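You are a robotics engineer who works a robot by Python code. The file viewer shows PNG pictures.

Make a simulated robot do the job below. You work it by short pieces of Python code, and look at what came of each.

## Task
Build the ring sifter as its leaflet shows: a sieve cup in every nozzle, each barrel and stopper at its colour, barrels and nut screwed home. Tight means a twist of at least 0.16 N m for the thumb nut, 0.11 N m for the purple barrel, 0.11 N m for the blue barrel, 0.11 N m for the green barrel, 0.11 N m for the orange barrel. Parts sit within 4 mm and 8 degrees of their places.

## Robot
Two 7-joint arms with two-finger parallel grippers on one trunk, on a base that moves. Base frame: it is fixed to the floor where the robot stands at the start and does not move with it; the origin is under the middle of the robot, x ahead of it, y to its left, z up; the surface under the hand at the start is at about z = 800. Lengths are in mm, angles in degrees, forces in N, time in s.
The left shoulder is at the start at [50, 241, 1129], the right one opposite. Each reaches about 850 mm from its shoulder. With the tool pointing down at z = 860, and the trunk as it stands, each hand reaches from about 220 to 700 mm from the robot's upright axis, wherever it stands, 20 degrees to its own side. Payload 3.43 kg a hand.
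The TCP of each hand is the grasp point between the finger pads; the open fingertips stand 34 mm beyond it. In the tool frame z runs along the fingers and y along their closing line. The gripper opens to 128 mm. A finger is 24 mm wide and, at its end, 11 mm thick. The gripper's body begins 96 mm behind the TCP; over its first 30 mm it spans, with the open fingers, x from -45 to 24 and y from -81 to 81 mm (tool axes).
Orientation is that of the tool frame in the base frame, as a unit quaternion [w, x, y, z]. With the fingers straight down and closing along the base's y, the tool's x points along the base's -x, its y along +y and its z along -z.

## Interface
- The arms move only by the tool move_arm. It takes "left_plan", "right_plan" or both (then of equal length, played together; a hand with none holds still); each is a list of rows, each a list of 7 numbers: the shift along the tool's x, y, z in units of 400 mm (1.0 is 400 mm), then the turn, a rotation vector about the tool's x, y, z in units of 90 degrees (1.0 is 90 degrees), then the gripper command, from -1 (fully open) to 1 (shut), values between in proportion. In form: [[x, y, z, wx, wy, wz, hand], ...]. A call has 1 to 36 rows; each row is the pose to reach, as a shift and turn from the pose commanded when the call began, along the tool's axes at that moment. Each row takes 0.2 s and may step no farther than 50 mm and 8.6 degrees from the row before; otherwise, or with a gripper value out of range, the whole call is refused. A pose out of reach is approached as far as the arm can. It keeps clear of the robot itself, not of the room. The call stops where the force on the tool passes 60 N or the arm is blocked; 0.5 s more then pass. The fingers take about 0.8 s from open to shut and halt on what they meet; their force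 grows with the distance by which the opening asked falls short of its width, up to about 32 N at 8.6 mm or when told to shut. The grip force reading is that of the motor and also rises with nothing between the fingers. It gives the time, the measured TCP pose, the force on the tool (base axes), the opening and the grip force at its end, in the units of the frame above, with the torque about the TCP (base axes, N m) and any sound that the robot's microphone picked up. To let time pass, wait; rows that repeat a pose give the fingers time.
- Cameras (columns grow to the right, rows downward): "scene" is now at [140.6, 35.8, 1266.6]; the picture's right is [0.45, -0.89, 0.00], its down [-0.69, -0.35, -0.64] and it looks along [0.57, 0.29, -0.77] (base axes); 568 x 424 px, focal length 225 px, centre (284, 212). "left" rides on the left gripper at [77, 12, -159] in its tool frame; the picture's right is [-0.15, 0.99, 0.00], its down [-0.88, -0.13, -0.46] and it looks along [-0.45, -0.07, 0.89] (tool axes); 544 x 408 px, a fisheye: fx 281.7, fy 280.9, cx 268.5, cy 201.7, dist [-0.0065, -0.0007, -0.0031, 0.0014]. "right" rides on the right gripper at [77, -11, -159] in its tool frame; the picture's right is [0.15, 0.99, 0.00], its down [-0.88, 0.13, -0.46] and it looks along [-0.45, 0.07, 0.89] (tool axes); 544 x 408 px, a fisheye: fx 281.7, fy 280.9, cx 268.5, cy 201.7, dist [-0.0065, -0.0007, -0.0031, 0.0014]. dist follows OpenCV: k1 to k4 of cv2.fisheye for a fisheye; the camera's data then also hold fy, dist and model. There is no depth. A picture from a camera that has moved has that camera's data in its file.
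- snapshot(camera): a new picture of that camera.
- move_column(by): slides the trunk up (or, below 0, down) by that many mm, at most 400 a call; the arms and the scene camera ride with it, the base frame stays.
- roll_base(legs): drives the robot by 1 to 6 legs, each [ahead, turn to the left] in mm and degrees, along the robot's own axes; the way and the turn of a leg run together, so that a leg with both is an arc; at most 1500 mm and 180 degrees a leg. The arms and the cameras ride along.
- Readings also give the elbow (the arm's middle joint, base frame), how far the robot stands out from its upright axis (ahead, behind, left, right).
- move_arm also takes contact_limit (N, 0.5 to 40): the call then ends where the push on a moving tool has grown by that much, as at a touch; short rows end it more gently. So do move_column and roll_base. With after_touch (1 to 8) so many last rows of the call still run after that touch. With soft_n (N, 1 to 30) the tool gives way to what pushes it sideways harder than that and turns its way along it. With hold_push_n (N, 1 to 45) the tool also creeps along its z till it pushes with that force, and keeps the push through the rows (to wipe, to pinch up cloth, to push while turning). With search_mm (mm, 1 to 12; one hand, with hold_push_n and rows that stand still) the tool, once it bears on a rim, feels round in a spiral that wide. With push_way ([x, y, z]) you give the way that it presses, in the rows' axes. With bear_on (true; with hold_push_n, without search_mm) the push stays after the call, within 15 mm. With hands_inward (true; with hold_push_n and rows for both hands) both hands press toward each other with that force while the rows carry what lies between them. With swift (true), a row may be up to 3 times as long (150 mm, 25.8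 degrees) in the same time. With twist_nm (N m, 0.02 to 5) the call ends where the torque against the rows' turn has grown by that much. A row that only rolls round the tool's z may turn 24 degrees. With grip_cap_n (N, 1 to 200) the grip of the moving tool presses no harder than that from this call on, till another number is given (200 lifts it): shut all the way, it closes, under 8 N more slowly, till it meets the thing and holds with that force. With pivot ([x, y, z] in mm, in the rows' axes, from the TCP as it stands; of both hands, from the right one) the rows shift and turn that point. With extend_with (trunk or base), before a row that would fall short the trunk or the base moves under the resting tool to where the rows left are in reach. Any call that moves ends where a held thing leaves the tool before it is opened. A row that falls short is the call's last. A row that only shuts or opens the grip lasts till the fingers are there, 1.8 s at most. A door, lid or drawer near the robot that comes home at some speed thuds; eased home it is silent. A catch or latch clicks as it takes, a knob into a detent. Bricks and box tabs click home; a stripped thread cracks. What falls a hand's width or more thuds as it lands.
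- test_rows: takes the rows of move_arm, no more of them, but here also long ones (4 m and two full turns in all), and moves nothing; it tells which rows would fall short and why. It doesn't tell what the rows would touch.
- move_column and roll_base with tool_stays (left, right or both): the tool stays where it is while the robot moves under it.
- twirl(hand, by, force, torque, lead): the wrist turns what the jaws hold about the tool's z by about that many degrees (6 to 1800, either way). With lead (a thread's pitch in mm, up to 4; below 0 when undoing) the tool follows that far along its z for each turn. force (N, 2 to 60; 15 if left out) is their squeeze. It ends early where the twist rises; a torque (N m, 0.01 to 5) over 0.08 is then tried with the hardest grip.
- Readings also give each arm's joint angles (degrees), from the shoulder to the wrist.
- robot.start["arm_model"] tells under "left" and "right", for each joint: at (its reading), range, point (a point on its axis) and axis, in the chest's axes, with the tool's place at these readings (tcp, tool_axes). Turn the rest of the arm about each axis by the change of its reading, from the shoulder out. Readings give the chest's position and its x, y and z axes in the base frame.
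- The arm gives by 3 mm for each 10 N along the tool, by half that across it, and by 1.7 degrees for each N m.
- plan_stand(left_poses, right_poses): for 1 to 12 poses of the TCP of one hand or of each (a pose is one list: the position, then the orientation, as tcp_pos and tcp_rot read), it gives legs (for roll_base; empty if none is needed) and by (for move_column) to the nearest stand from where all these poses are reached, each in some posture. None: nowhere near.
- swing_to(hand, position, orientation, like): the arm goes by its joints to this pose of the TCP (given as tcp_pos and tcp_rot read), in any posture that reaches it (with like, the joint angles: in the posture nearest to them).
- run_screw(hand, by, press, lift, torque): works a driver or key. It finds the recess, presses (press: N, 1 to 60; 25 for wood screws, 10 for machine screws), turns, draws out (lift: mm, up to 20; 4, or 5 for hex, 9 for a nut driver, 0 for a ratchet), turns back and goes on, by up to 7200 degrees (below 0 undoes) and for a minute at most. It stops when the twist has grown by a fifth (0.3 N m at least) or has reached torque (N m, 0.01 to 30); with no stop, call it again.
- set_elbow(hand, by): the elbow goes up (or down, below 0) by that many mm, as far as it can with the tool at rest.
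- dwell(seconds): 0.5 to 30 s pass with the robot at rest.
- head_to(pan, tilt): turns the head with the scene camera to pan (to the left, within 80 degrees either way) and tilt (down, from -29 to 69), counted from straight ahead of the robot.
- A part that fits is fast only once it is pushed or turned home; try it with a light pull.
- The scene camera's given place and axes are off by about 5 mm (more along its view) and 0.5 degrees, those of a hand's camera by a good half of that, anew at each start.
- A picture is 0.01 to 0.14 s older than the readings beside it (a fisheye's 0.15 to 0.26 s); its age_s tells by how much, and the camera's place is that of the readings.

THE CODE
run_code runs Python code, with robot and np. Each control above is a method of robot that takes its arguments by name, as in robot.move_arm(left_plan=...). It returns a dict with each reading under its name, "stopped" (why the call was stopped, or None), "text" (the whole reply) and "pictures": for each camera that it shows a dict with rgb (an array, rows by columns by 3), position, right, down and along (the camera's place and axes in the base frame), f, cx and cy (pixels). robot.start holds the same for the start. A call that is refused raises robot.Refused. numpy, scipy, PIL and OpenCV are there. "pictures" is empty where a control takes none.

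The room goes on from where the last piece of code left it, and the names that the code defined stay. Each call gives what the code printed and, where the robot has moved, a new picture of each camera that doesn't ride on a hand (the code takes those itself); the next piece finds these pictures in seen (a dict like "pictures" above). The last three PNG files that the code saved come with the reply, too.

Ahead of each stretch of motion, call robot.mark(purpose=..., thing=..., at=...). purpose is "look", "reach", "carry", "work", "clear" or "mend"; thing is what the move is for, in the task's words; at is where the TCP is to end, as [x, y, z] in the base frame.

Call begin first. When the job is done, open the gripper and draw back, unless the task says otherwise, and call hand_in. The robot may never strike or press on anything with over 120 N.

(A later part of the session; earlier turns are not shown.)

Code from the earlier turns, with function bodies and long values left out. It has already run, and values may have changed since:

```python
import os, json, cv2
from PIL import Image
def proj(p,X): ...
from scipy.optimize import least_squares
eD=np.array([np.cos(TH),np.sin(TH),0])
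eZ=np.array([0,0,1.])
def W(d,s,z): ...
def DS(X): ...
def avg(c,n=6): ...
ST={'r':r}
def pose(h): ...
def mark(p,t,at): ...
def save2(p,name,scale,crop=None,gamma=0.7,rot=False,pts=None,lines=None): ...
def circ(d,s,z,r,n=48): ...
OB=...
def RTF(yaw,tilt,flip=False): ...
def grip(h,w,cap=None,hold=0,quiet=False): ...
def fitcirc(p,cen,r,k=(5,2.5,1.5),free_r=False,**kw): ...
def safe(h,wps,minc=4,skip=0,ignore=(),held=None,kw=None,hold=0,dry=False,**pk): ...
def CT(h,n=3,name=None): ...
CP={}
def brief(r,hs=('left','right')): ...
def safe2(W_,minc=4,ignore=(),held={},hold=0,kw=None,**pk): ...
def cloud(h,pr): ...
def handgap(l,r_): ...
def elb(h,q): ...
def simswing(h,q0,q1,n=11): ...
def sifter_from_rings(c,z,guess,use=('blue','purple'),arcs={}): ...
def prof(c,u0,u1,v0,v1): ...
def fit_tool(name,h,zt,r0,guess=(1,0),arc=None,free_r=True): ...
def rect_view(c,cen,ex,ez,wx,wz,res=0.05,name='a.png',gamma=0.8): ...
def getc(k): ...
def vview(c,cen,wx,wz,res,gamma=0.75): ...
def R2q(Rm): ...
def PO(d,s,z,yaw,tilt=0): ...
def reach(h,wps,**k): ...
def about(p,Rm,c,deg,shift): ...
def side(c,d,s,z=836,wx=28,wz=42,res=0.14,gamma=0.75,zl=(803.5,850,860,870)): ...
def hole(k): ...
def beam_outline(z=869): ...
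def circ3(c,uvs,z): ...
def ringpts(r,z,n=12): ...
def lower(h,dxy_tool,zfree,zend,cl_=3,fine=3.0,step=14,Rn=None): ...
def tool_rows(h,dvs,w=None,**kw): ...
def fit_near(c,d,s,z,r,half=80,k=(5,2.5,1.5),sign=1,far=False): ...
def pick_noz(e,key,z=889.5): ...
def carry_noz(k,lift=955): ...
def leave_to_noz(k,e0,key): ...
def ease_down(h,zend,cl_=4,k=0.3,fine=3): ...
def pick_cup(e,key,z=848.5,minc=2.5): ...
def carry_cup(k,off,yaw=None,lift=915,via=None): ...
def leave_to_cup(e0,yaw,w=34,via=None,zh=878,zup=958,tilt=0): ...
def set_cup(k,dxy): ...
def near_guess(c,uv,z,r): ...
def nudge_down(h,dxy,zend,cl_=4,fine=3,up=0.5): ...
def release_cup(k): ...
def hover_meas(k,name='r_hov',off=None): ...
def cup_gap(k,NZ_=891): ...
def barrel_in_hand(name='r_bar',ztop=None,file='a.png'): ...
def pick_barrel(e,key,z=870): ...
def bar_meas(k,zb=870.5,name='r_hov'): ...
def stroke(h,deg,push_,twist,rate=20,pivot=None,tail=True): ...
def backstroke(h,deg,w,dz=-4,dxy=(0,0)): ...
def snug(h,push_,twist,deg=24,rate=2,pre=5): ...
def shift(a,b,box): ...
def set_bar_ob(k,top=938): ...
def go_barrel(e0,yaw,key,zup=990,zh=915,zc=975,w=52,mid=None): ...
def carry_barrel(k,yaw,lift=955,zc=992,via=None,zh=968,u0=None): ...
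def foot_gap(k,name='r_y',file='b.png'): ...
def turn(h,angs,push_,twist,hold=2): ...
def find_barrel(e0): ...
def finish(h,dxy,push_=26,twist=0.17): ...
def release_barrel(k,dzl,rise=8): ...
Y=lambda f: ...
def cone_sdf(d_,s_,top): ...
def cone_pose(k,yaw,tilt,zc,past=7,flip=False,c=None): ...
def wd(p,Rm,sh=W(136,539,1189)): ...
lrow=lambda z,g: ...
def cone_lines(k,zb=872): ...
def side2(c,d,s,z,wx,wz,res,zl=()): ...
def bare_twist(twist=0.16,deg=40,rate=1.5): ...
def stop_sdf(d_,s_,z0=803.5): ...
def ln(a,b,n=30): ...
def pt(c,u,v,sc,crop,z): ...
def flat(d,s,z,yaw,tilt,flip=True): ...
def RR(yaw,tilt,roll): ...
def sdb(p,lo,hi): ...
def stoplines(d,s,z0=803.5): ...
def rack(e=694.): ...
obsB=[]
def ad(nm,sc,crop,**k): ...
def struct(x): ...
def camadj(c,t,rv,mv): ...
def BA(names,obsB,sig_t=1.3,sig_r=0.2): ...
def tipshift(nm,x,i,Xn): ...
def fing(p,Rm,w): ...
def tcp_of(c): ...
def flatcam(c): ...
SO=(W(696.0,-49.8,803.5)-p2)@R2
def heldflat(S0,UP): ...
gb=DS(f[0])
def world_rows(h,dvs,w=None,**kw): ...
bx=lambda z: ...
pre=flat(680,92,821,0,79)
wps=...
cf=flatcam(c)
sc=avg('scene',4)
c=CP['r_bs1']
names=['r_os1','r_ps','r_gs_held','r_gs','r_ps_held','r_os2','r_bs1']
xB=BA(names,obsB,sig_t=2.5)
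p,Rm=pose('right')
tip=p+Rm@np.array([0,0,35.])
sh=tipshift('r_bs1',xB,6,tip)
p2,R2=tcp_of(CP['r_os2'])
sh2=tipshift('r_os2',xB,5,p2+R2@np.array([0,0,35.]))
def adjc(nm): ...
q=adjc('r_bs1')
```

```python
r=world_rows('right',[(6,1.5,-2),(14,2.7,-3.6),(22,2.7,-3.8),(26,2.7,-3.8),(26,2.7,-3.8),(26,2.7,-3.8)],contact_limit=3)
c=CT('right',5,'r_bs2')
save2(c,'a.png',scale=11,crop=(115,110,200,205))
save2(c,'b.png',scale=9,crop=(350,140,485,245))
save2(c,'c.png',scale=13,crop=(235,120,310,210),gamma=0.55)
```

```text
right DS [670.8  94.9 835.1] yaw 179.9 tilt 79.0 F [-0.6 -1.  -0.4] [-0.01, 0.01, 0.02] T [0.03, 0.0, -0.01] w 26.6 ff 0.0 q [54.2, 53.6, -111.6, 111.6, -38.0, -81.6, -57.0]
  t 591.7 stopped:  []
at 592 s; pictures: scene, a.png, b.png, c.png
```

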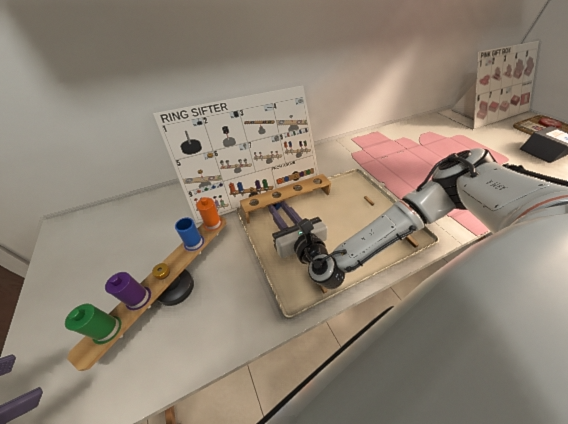

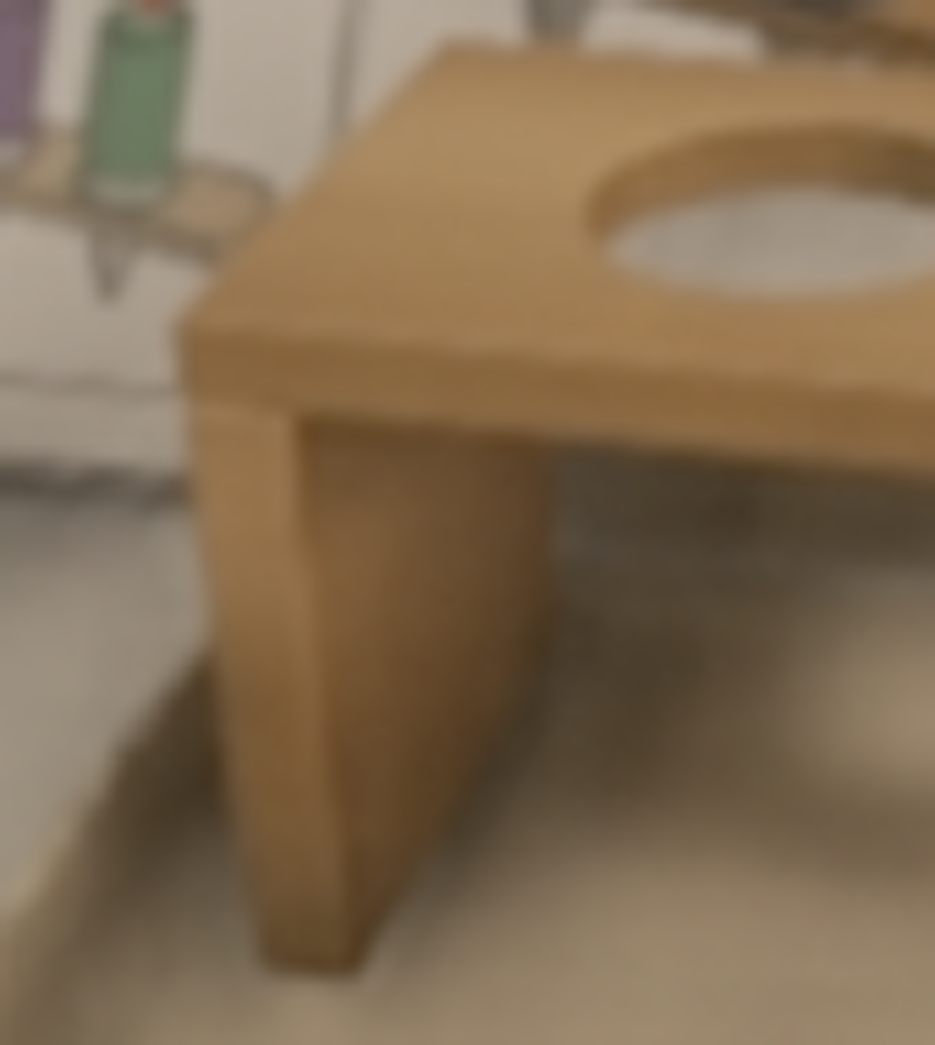

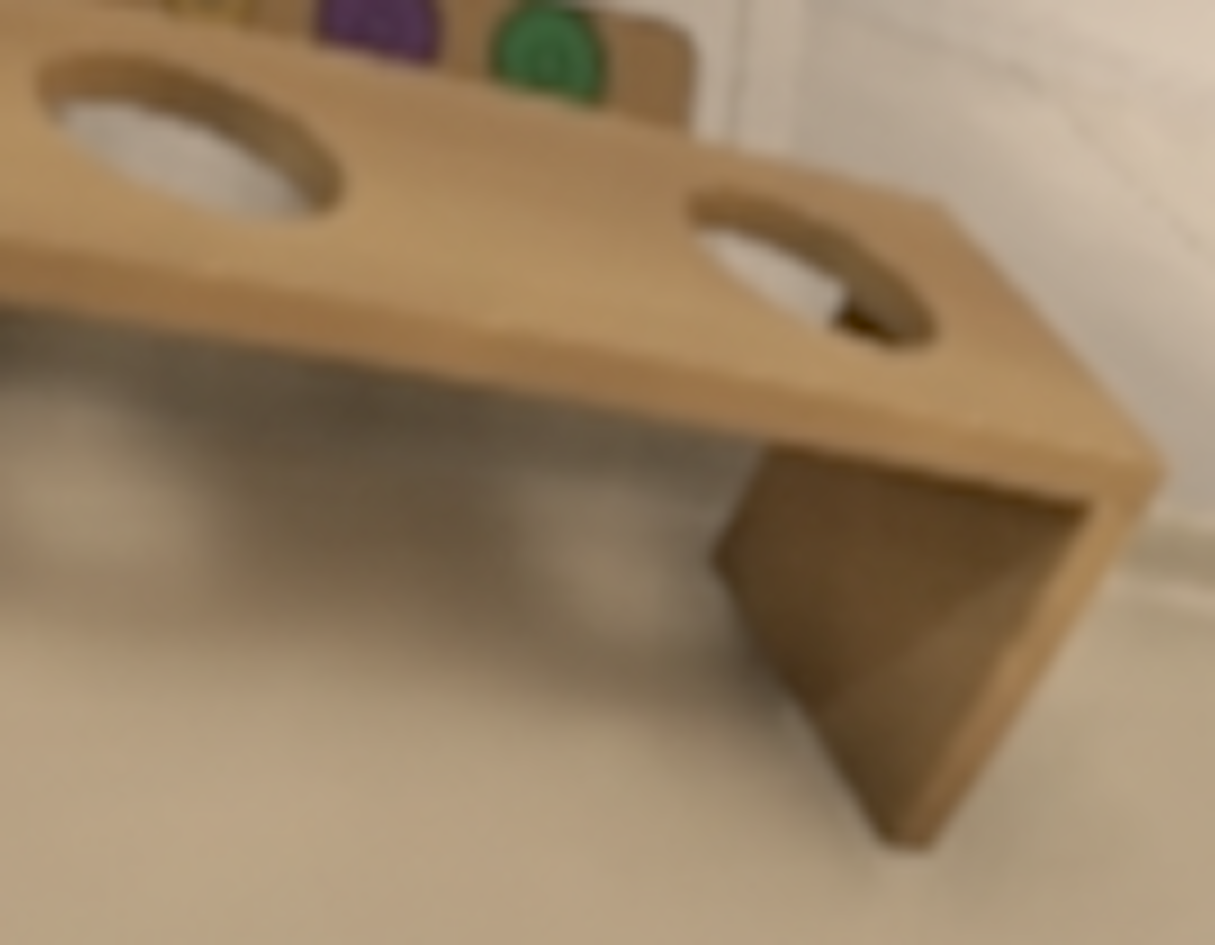

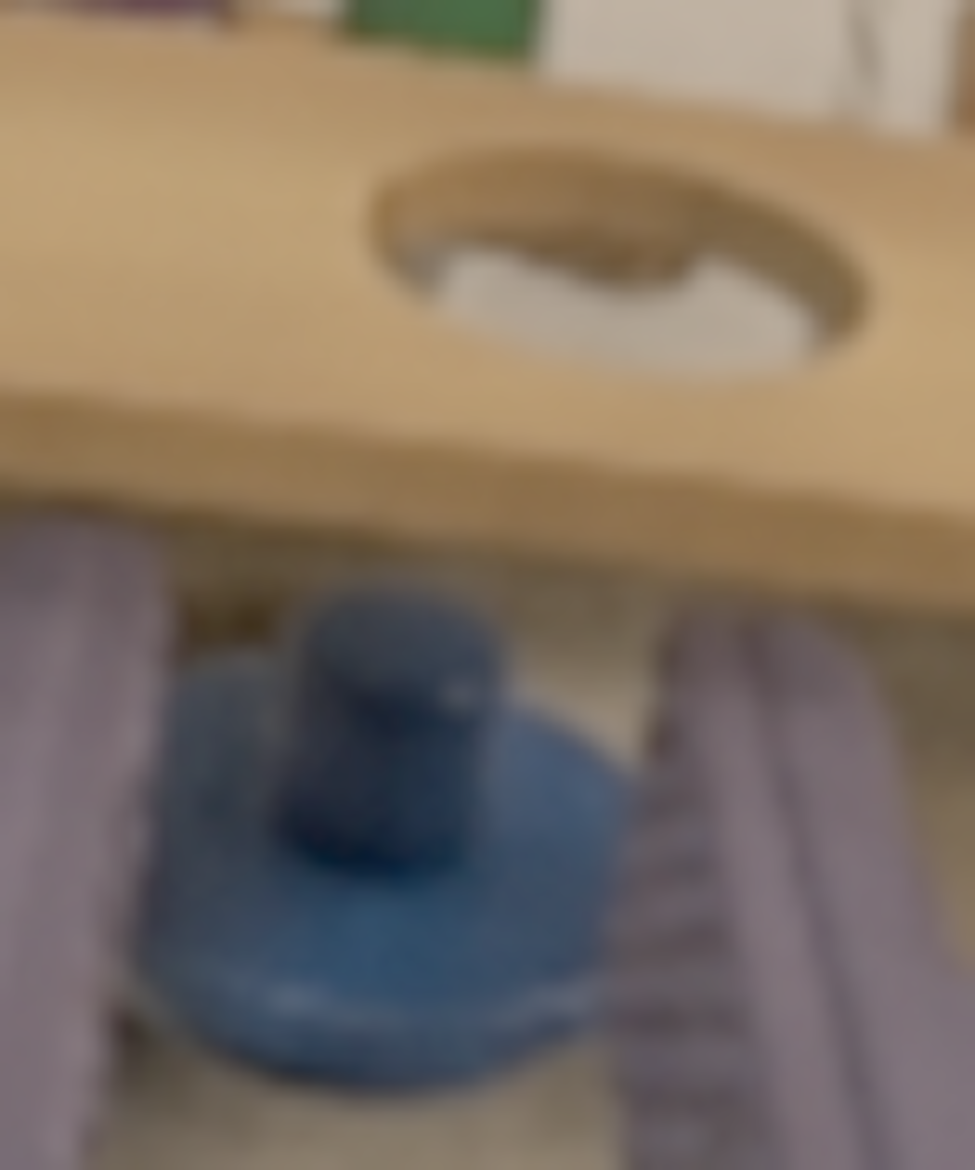

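```python
ad('r_bs2',11,(115,110,200,205),TFL=(174,320),TBL=(448,38),UIL=(297,413),FIL=(358,980),FOL=(260,970))
ad('r_bs2',9,(350,140,485,245),TFR=(1168,470),TBR=(940,203),UIR=(1090,508),FIR=(885,845),FOR=(930,855),H1=(190,137),H0=(811,270))
ad('r_bs2',13,(235,120,310,210),BK=(400,645),H2=(617,264))
names.append('r_bs2'); xB=BA(names,obsB,sig_t=2.5)
p,Rm=pose('right'); tip=p+Rm@np.array([0,0,35.]); sh=tipshift('r_bs2',xB,7,tip)
print(sh,'corner',DS(p+Rm@np.array([-12,0,34.]))+sh,'upper',DS(p+Rm@np.array([12,0,34.]))+sh)
```

```text
{'e': 694.3, 'sR': -86.8, 'sL': 187.0, 'yaw': 0.0, 'dep': 48.1, 'zt': 853.3, 'zu': 847.6, 'lt': 7.3, 'od': 698.0, 'os': -49.7, 'bd': 719.6, 'bs': 92.7, 'kz': 826.2, 'pitch': 68.8} mount [ 0.71  0.58 -0.09]
r_os1 [-3.7  1.3 -4.4] [-0.   0.   0.1]
r_ps [ 4.1 -1.6 -0.2] [-0.02  0.01 -0.17]
r_gs_held [ 2.5 -1.1 -0.5] [0.1  0.08 0.  ]
r_gs [ 1.6 -1.1  0.7] [ 0.08  0.05 -0.02]
r_ps_held [ 2.9 -0.   2.9] [-0.09 -0.07  0.05]
r_os2 [-3.3  1.5 -5. ] [0.   0.   0.11]
r_bs1 [-2.1  0.4 -3.6] [-0.06 -0.01 -0.03]
r_bs2 [-1.8  0.5 -4.5] [-0.12 -0.08 -0.18]
rms px 0.41145316589888986
[-0.3 -2.  -2. ] corner [701.6  92.9 814.9] upper [706.2  92.9 838.4]
at 592 s; pictures: none, as the robot has not moved
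```

```python
r=world_rows('right',[(6,0,0.4),(13,0,0.4),(19,0,0.4),(21.5,0,0.4),(21.5,0,0.4),(21.5,0,0.4)],contact_limit=3)
c=CT('right',5,'r_bs3')
save2(c,'a.png',scale=10,crop=(95,120,190,225))
save2(c,'b.png',scale=9,crop=(365,150,500,260))
save2(c,'c.png',scale=11,crop=(230,130,315,230),gamma=0.55)
```

```text
right DS [693.2  94.9 835.8] yaw 179.9 tilt 79.0 F [-0.   0.7  0.1] [0.09, -0.05, -0.02] T [0.0, 0.03, 0.0] w 26.6 ff 0.0 q [55.5, 53.1, -110.2, 108.6, -36.3, -78.3, -56.9]
  t 593.2 stopped:  []
at 593 s; pictures: scene, a.png, b.png, c.png
```

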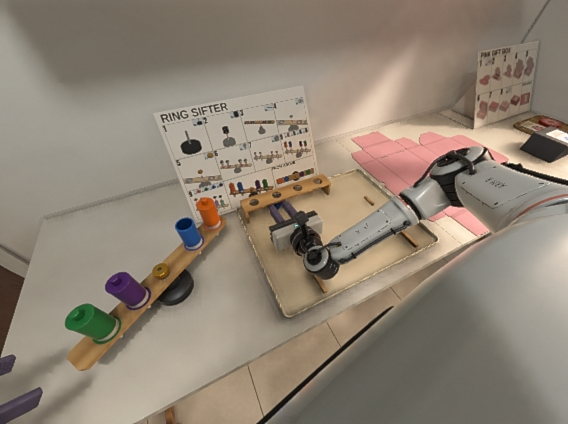

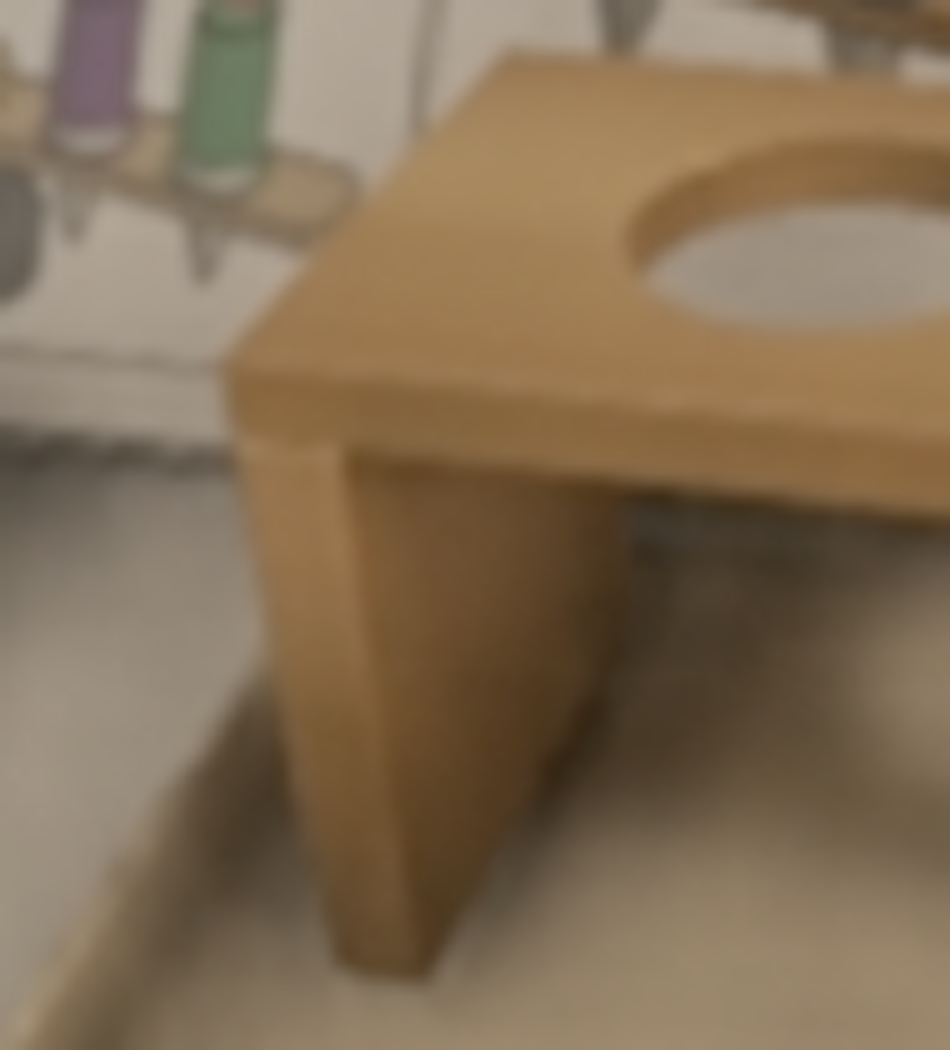

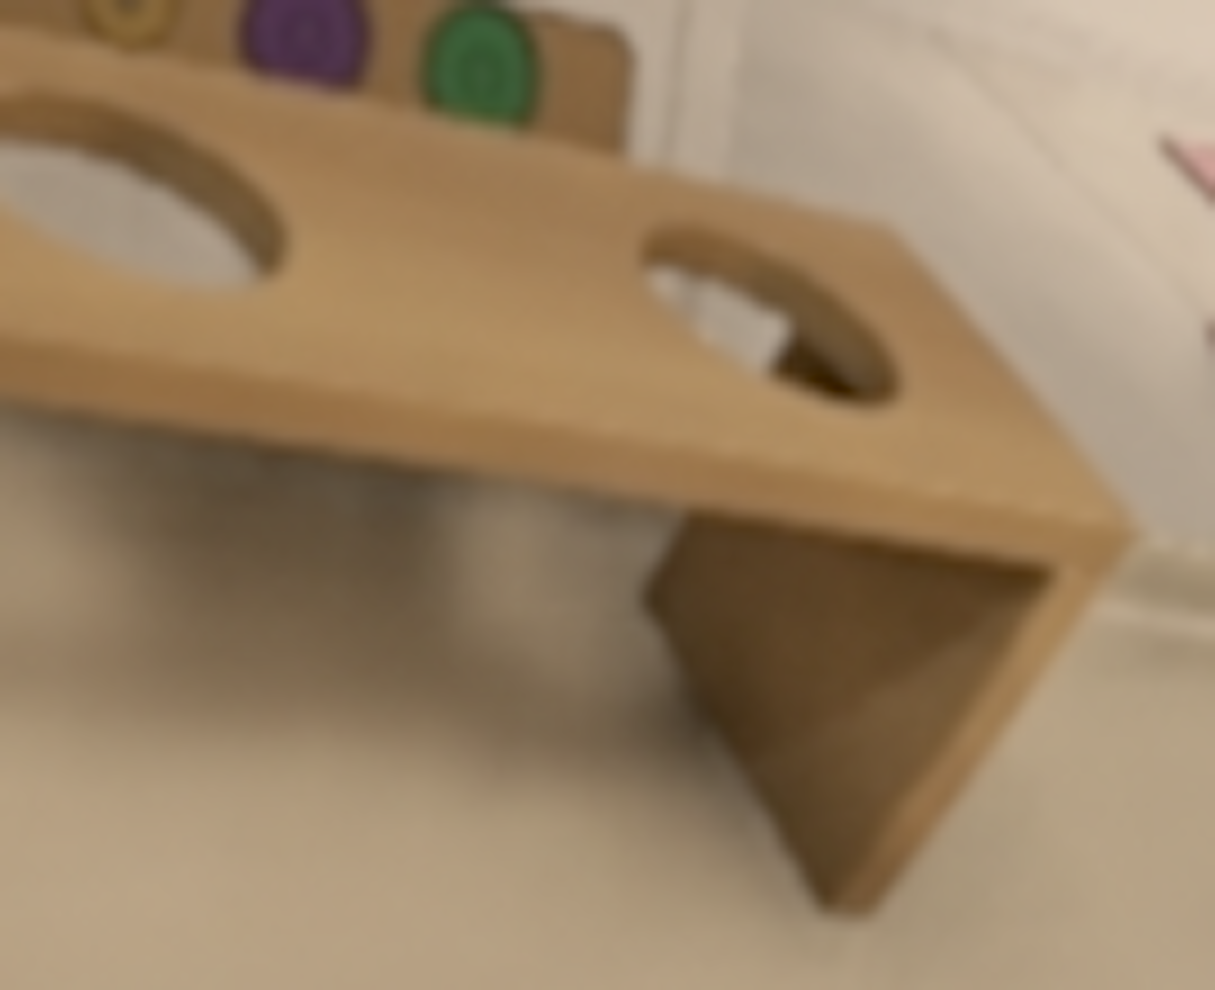

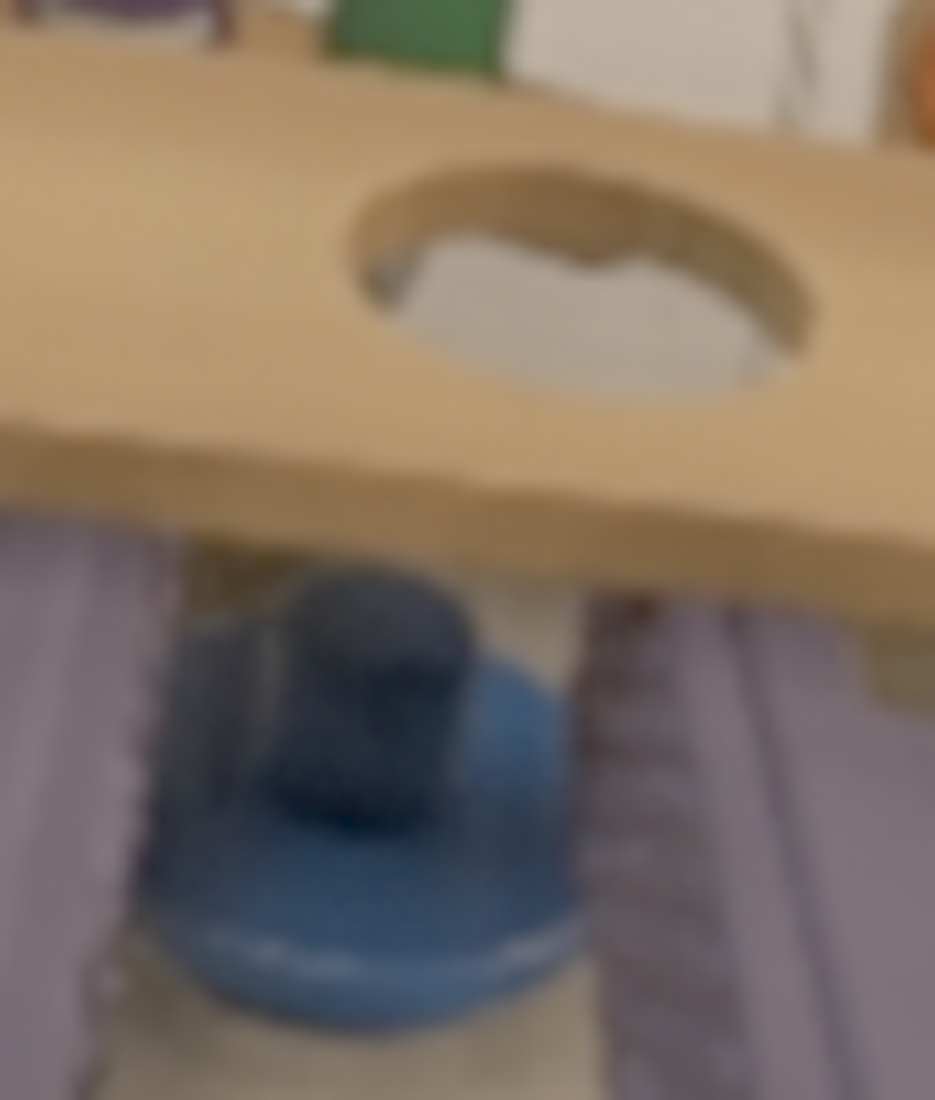

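```python
ad('r_bs3',10,(95,120,190,225),TFL=(220,362),TBL=(510,46),UIL=(345,450),FIL=(432,985),FOL=(333,972))
ad('r_bs3',9,(365,150,500,260),TFR=(1142,530),TBR=(892,226),UIR=(1055,572),FIR=(822,912),FOR=(872,920),H0=(770,317))
ad('r_bs3',11,(230,130,315,230),H2=(582,286))
names.append('r_bs3'); xB=BA(names,obsB,sig_t=2.5)
p,Rm=pose('right'); tip=p+Rm@np.array([0,0,35.]); sh=tipshift('r_bs3',xB,8,tip)
print(sh,'corner',DS(p+Rm@np.array([-12,0,34.]))+sh,'upper',DS(p+Rm@np.array([12,0,34.]))+sh)
q=adjc('r_bs3'); print('knob now',pt(q,378,622,11,(230,130,315,230),xB[12]))
```

```text
{'e': 695.0, 'sR': -86.8, 'sL': 187.1, 'yaw': 0.1, 'dep': 48.3, 'zt': 853.4, 'zu': 847.6, 'lt': 7.4, 'od': 698.8, 'os': -49.7, 'bd': 720.2, 'bs': 92.8, 'kz': 826.2, 'pitch': 68.8} mount [ 0.72  0.62 -0.13]
r_os1 [-3.2  1.5 -4.2] [0.01 0.01 0.11]
r_ps [ 4.9 -1.8 -0.1] [-0.03  0.01 -0.14]
r_gs_held [ 3.4 -1.4 -0.3] [ 0.1   0.06 -0.  ]
r_gs [ 2.4 -1.4  1. ] [ 0.07  0.03 -0.03]
r_ps_held [ 3.5 -0.2  3.2] [-0.09 -0.07  0.05]
r_os2 [-2.7  1.6 -4.8] [0.02 0.01 0.14]
r_bs1 [-1.5  0.5 -3.6] [-0.04 -0.01  0.01]
r_bs2 [-1.3  0.5 -4.5] [-0.09 -0.09 -0.12]
r_bs3 [-2.5  0.5 -4.1] [-0.1  -0.04 -0.14]
rms px 0.40582137482446584
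[-1.  -1.9 -1.5] corner [723.3  92.9 816.1] upper [727.9  92.9 839.6]
knob now [720.   92.8 826.2]
at 593 s; pictures: none, as the robot has not moved
```

```python
r=grip('right',0,cap=15,hold=2)
c=CT('right',5,'r_bs4')
save2(c,'a.png',scale=9,crop=(205,140,330,245),gamma=0.55)
```

```text
right DS [691.7  95.2 836.1] yaw 179.8 tilt 79.1 F [-0.5  0.   0.2] [-0.13, 0.04, 0.39] T [-0.01, 0.0, 0.02] w 12.5 ff 14.2 q [55.4, 53.1, -110.2, 108.7, -36.5, -78.4, -56.9]
  t 595.0 stopped:  []
at 595 s; pictures: scene, a.png
```

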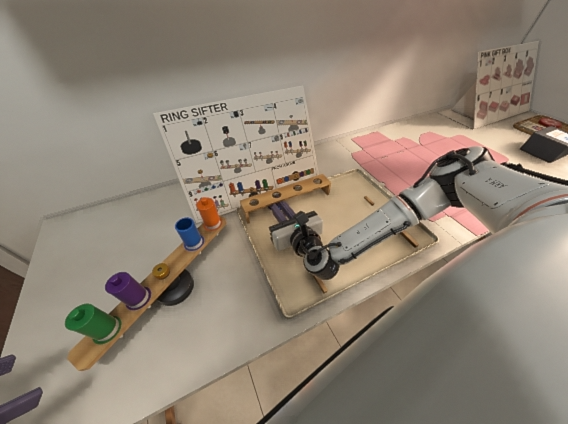

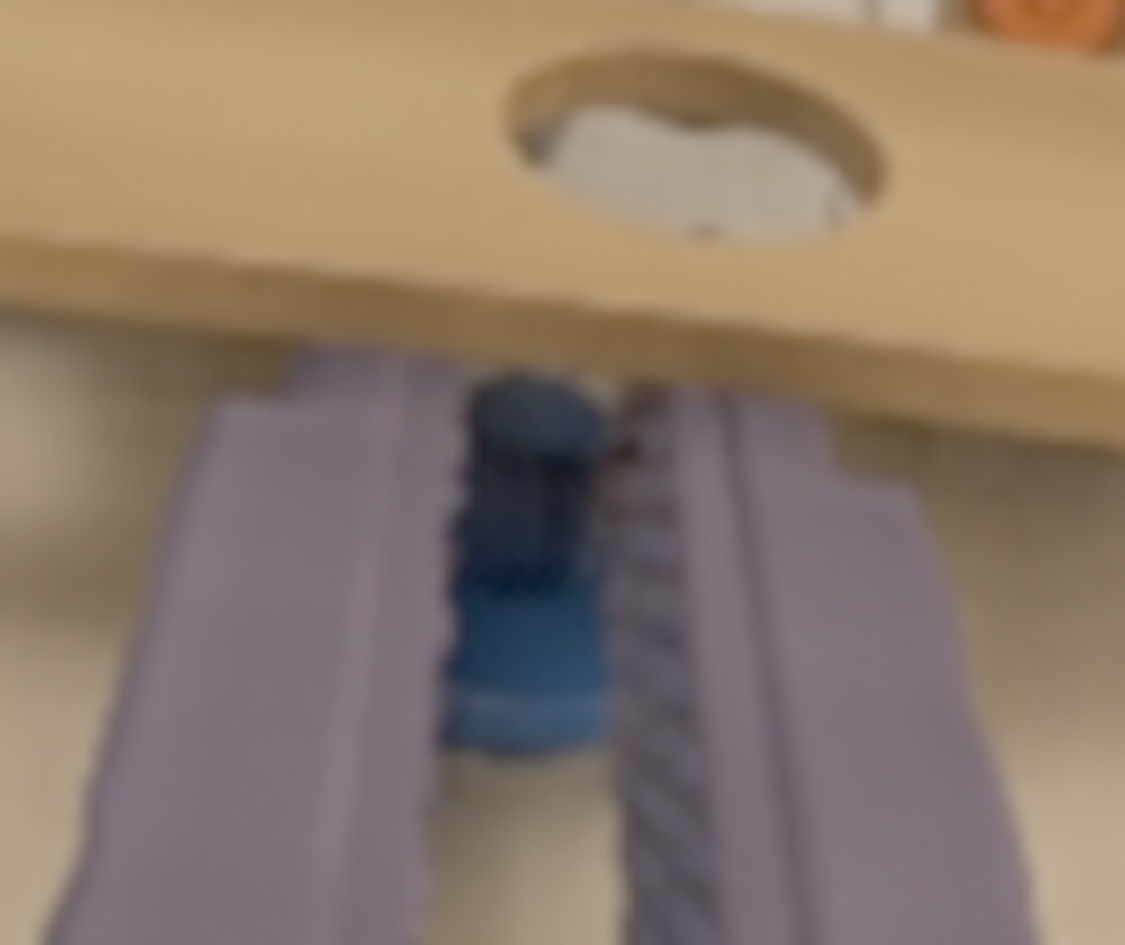

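```python
def stopper_in_tool(nm,d,s):
    p_,R_=tcp_of(CP[nm]); i=names.index(nm); sh_=tipshift(nm,xB,i,p_+R_@np.array([0,0,35.]))
    return (W(*(np.array([d,s,803.5])-sh_))-p_)@R_, eZ@R_
So2,_=stopper_in_tool('r_os2',xB[8],xB[9]); Sb2,UPb=stopper_in_tool('r_bs3',720.0,92.8)
SB=SO+(Sb2-So2); SB[1]=SO[1]; print(SO,So2,Sb2,SB)
OB.pop('bstop',None)
Rp=RTF(35,79,True); tgt=W(639.6,333.4,937+11.5)-Rp@SB; print(DS(tgt))
p,Rm=pose('right')
mark('carry','blue stopper',tgt-eZ*18.5)
wps=[(p-eD*56+eZ*7,None,None),(W(612,110,900),RTF(6,79,True),None),(W(598,225,1000),RTF(27,79,True),None),(tgt+eZ*10+W(-14,-10,0)-W(0,0,0),Rp,None),(tgt,Rp,None)]
r=safe('right',wps,minc=1.0,skip=1,held=heldflat(SB,UPb),hold=2,rad=14,step=30)
c=CT('right',5,'r_bp1'); cf=flatcam(c); p,Rm=pose('right'); print('stopper',DS(p+Rm@SB))
save2(c,'a.png',scale=2)
save2(cf,'b.png',scale=6,crop=(215,155,400,285),lines=[circ(639.6,333.4,937,18.7),circ(639.6,333.4,937,15.7),circ(677.1,280.2,940.5,19.5),circ(677.1,280.2,953.7,6.3)])
sc=avg('scene',8); SC_bp1=sc
im=side(sc,gb[0],gb[1],z=940,wx=40,wz=50,res=0.1,zl=(920,937,949,956,960))
for x in (-18.9,18.9): cv2.line(im,(int((40+x)/0.1),0),(int((40+x)/0.1),im.shape[0]),(0,255,255),1)
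Image.fromarray(im).save('c.png')
```

```text
[-29.79339401   0.08405069  31.21034351] [-26.62771078   0.15537233  34.66468716] [-24.95926067   0.1125454   33.12926455] [-28.1249439    0.08405069  29.6749209 ]
[620.1 319.8 981.8]
clear (1.7, 'fL', 'plate', 1) rows 15 
right DS [623.3 320.2 982.8] yaw -144.7 tilt 79.0 F [-0.1 -0.2 -0.9] [0.24, 0.11, -0.38] T [-0.02, 0.01, 0.02] w 12.5 ff 14.6 q [72.3, 45.3, -106.9, 130.2, -23.4, -63.6, -80.3]
  t 598.5 stopped:  []
stopper [642.6 333.9 949.5]
at 599 s; pictures: scene, a.png, b.png, c.png
```

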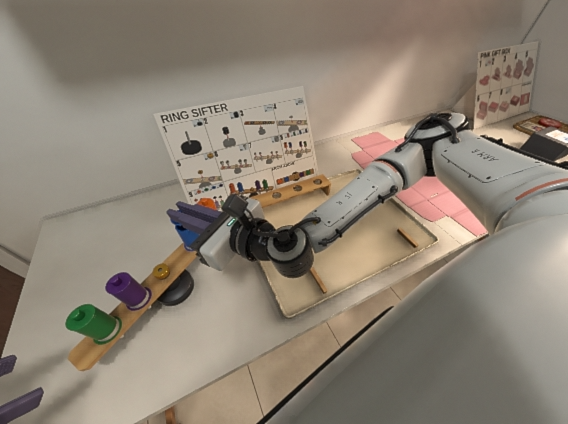

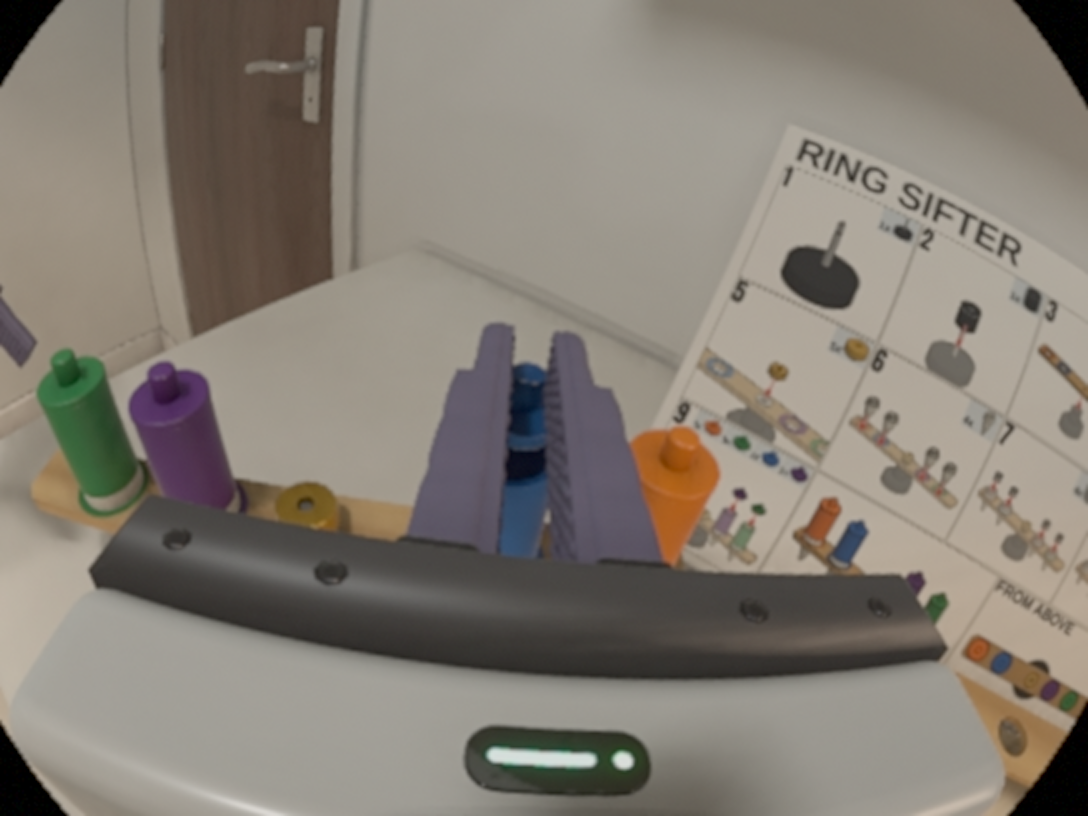

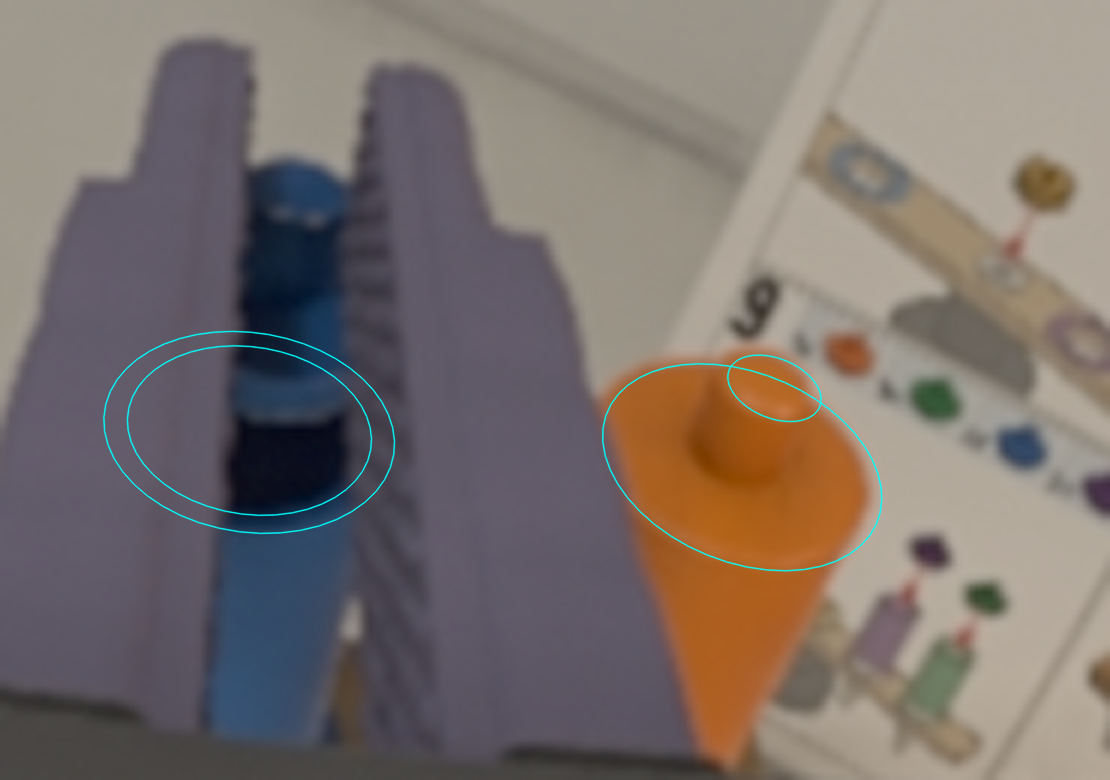

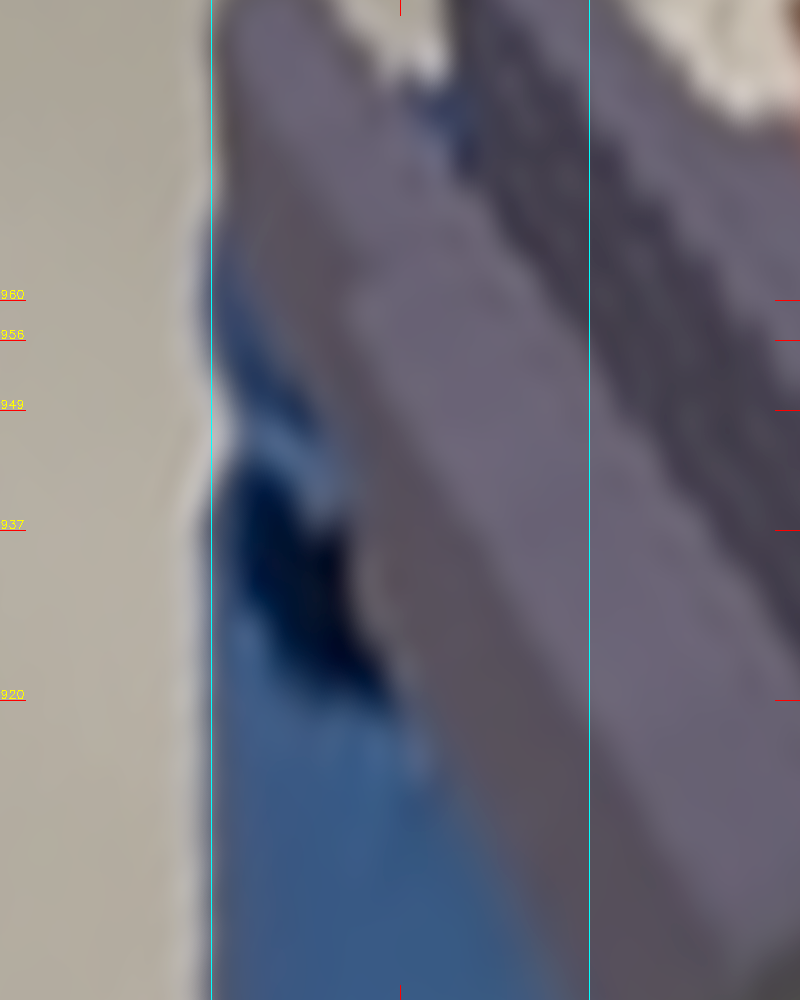

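```python
def tile(items,sc=12,h=18):
    ims=[]
    for nm,(u,v) in items:
        im=CP[nm]['rgb'].astype(np.float32)/255; pad=np.pad(im,((h,h),(h,h),(0,0)),mode='edge')[v:v+2*h,u:u+2*h]
        im=(np.clip(cv2.resize(pad,None,fx=sc,fy=sc,interpolation=cv2.INTER_CUBIC),0,1)**.65*255).astype(np.uint8).copy()
        cv2.putText(im,f'{nm} {u},{v}',(4,14),0,.45,(255,255,0)); ims.append(im)
    while len(ims)%3: ims.append(np.zeros_like(ims[0]))
    return np.vstack([np.hstack(ims[i:i+3]) for i in range(0,len(ims),3)])
save2(CP['r_op2'],'b.png',scale=2)
T1=[('r_bp1',(32,181)),('r_bp1',(82,187)),('r_bp1',(153,252)),('r_bp1',(341,220)),('r_op1',(36,180)),('r_op1',(100,240))]
Image.fromarray(tile(T1,sc=10)).save('a.png')
```

```text
at 599 s; pictures: b.png, a.png
```

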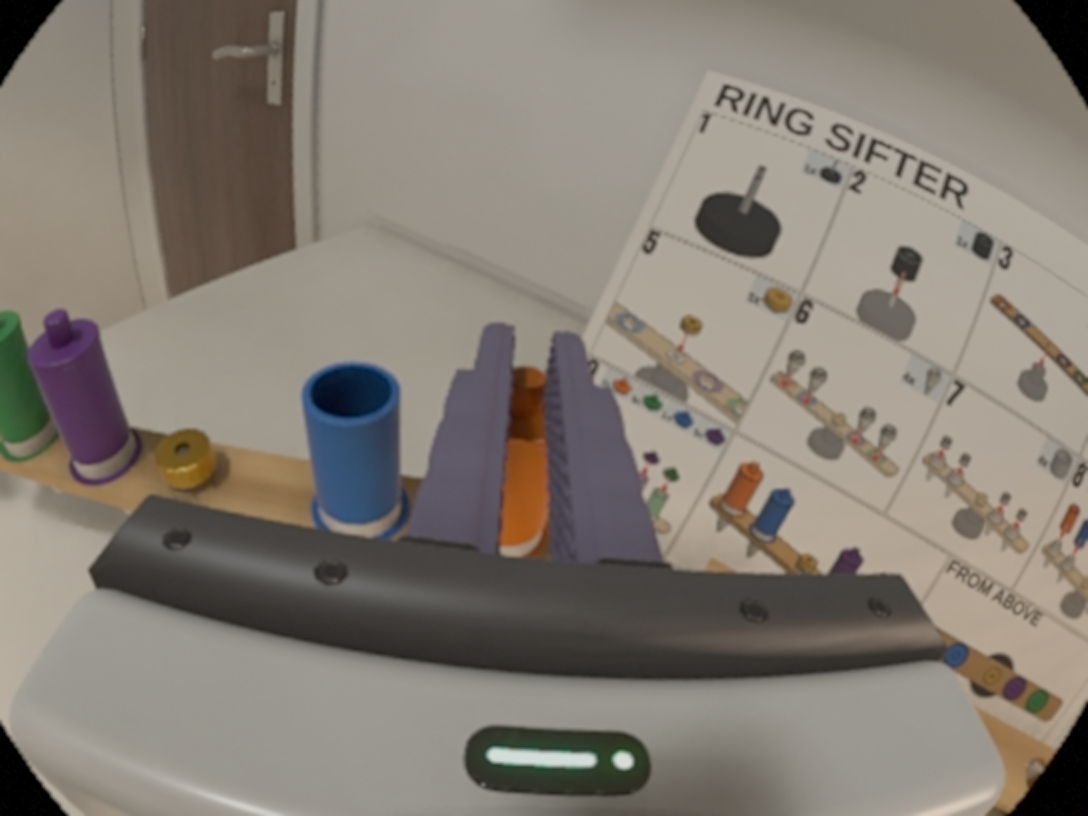

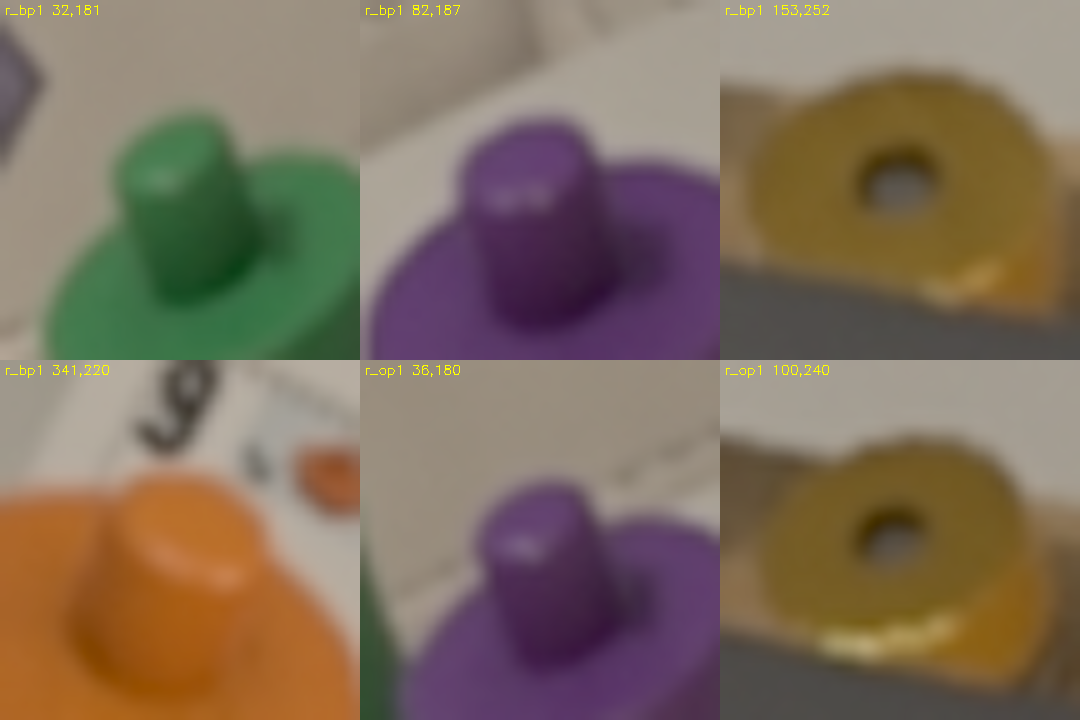

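```python
tz=lambda u,v,x,y,sc=10,h=18:np.array([u-h+(x+.5)/sc-.5,v-h+(y+.5)/sc-.5])
def rimuv(nm,g,z,cam):
    c=cam(CP[nm]); f=fitcirc(c,W(g[0],g[1],z),15.6,free_r=True,sign=1,k=(2,1.5,1)); return proj(c,np.array([f[0]]))[0],DS(f[0]),f[1],f[4]
nutv=fitcirc(CP['r_pp1'],W(587,409,891),4,free_r=True,sign=0,k=(3,2,1.5)); print('nut hole vertical',DS(nutv[0]),nutv[1],nutv[4])
nutv=fitcirc(CP['r_pp1'],W(587,409,889),14,free_r=True,sign=0,k=(3,2,1.5)); print('nut outer vertical',DS(nutv[0]),nutv[1],nutv[4])
LM=dict(G=(517.3,509.6,953.5),P=(553.5,456.3,953.5),N=(587.2,409.0,891),B=(639.8,333.4,937),O=(677.3,279.8,953.5))
O1={'r_bp1':dict(G=tz(32,181,172,152),P=tz(82,187,166,163),N=tz(153,252,181,182),O=tz(341,220,190,165)),
    'r_op1':dict(P=tz(36,180,173,162),N=tz(100,240,172,176),B=rimuv('r_op1',(639.7,334.1),936,flatcam)[0])}
for nm,ob in O1.items():
    cf=flatcam(CP[nm]); p_,R_=tcp_of(CP[nm])
    def res(x):
        q=camadj(cf,x[:3],x[3:6],[0,0,0]); return np.r_[np.concatenate([(proj(q,np.array([W(*LM[k])]))[0]-uv)/.7 for k,uv in ob.items()]),x[:3]/3,x[3:6]/.2]
    s=least_squares(res,np.zeros(6)); q=camadj(cf,s.x[:3],s.x[3:6],[0,0,0])
    S_=p_+R_@(SB if nm=='r_bp1' else SO); A=np.array([cf['right'],cf['down'],cf['along']]); A2=np.array([q['right'],q['down'],q['along']])
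    print(nm,s.x.round(2),(s.fun[:-6]*.7).round(1),'stopper at',DS(q['position']+A2.T@(A@(S_-cf['position']))))
```

```text
nut hole vertical [587.6 406.8 891. ] 4.231534273365133 (48, 48, 0.08)
nut outer vertical [588.  406.8 889. ] 14.773889110714006 (38, 42, 0.28)
r_bp1 [-1.77 -1.48  0.95  0.18 -0.09 -0.08] [ 0.   0.9  0.4  1.4 -1.6 -3.5  1.2  1. ] stopper at [641.3 332.6 951. ]
r_op1 [-0.76 -0.91  1.77  0.17  0.01  0.08] [-0.2  1.6 -1.5 -2.7  1.3  0.8] stopper at [674.5 281.2 951.6]
at 599 s; pictures: none, as the robot has not moved
```

```python
LM['N']=(587.6,406.8,891)
for nm,ob in O1.items():
    cf=flatcam(CP[nm]); p_,R_=tcp_of(CP[nm])
    def res(x):
        q=camadj(cf,x[:3],x[3:6],[0,0,0]); return np.r_[np.concatenate([(proj(q,np.array([W(*LM[k])]))[0]-uv)/(.7 if k!='N' else 1.5) for k,uv in ob.items()]),x[:3]/3,x[3:6]/.2]
    s=least_squares(res,np.zeros(6)); q=camadj(cf,s.x[:3],s.x[3:6],[0,0,0])
    S_=p_+R_@(SB if nm=='r_bp1' else SO); A=np.array([cf['right'],cf['down'],cf['along']]); A2=np.array([q['right'],q['down'],q['along']])
    print(nm,s.x.round(2),(s.fun[:-6]).round(1),'stopper at',DS(q['position']+A2.T@(A@(S_-cf['position']))))
```

```text
r_bp1 [-1.39 -2.3   1.06  0.04 -0.01 -0.02] [-0.2  0.  -0.1  0.6 -0.3 -2.3  0.4  0.4] stopper at [641.3 331.7 950.7]
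r_op1 [-0.85 -1.67  1.99  0.02 -0.05  0.1 ] [-0.7  0.9 -0.5 -1.8  0.7 -0.2] stopper at [674.5 280.1 951.6]
at 599 s; pictures: none, as the robot has not moved
```

```python
dv=[(-2.2,1.0,-3),(-2.2,1.0,-7)]+[(-2.2,1.0,-z) for z in (9,11,13,15,17,18.3)]
r=world_rows('right',dv,contact_limit=2.2)
r=robot.dwell(seconds=0.5); ST['r']=r; brief(r,('right',))
c=CT('right',5,'r_bp2'); cf=flatcam(c); p,Rm=pose('right'); print('stopper',DS(p+Rm@SB))
sc=avg('scene',8)
im=side(sc,gb[0],gb[1],z=940,wx=40,wz=50,res=0.1,zl=(920,937,949,956,960))
for x in (-18.9,18.9): cv2.line(im,(int((40+x)/0.1),0),(int((40+x)/0.1),im.shape[0]),(0,255,255),1)
Image.fromarray(im).save('a.png')
save2(cf,'b.png',scale=6,crop=(215,155,400,285))
```

```text
right DS [620.1 319.4 970.7] yaw -144.8 tilt 79.1 F [1.  0.3 1.3]  T [0.06, -0.05, 0.0] w 12.5 ff 14.0 q [70.4, 44.8, -107.4, 129.2, -25.9, -63.8, -79.5]
  t 600.3 stopped: stopped in row 7 (right hand): the force on the tool changed by as much as was asked; the commanded pose now l []
right DS [620.2 319.3 970.8] yaw -144.7 tilt 79.1 F [ 0.2 -0.5  1.4] [0.69, -0.4, 1.29] T [0.07, -0.04, -0.03] w 12.5 ff 14.7 q [70.4, 44.8, -107.4, 129.2, -25.9, -63.8, -79.5]
  t 600.8 stopped:  []
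stopper [639.6 333.1 937.6]
at 601 s; pictures: scene, a.png, b.png
```

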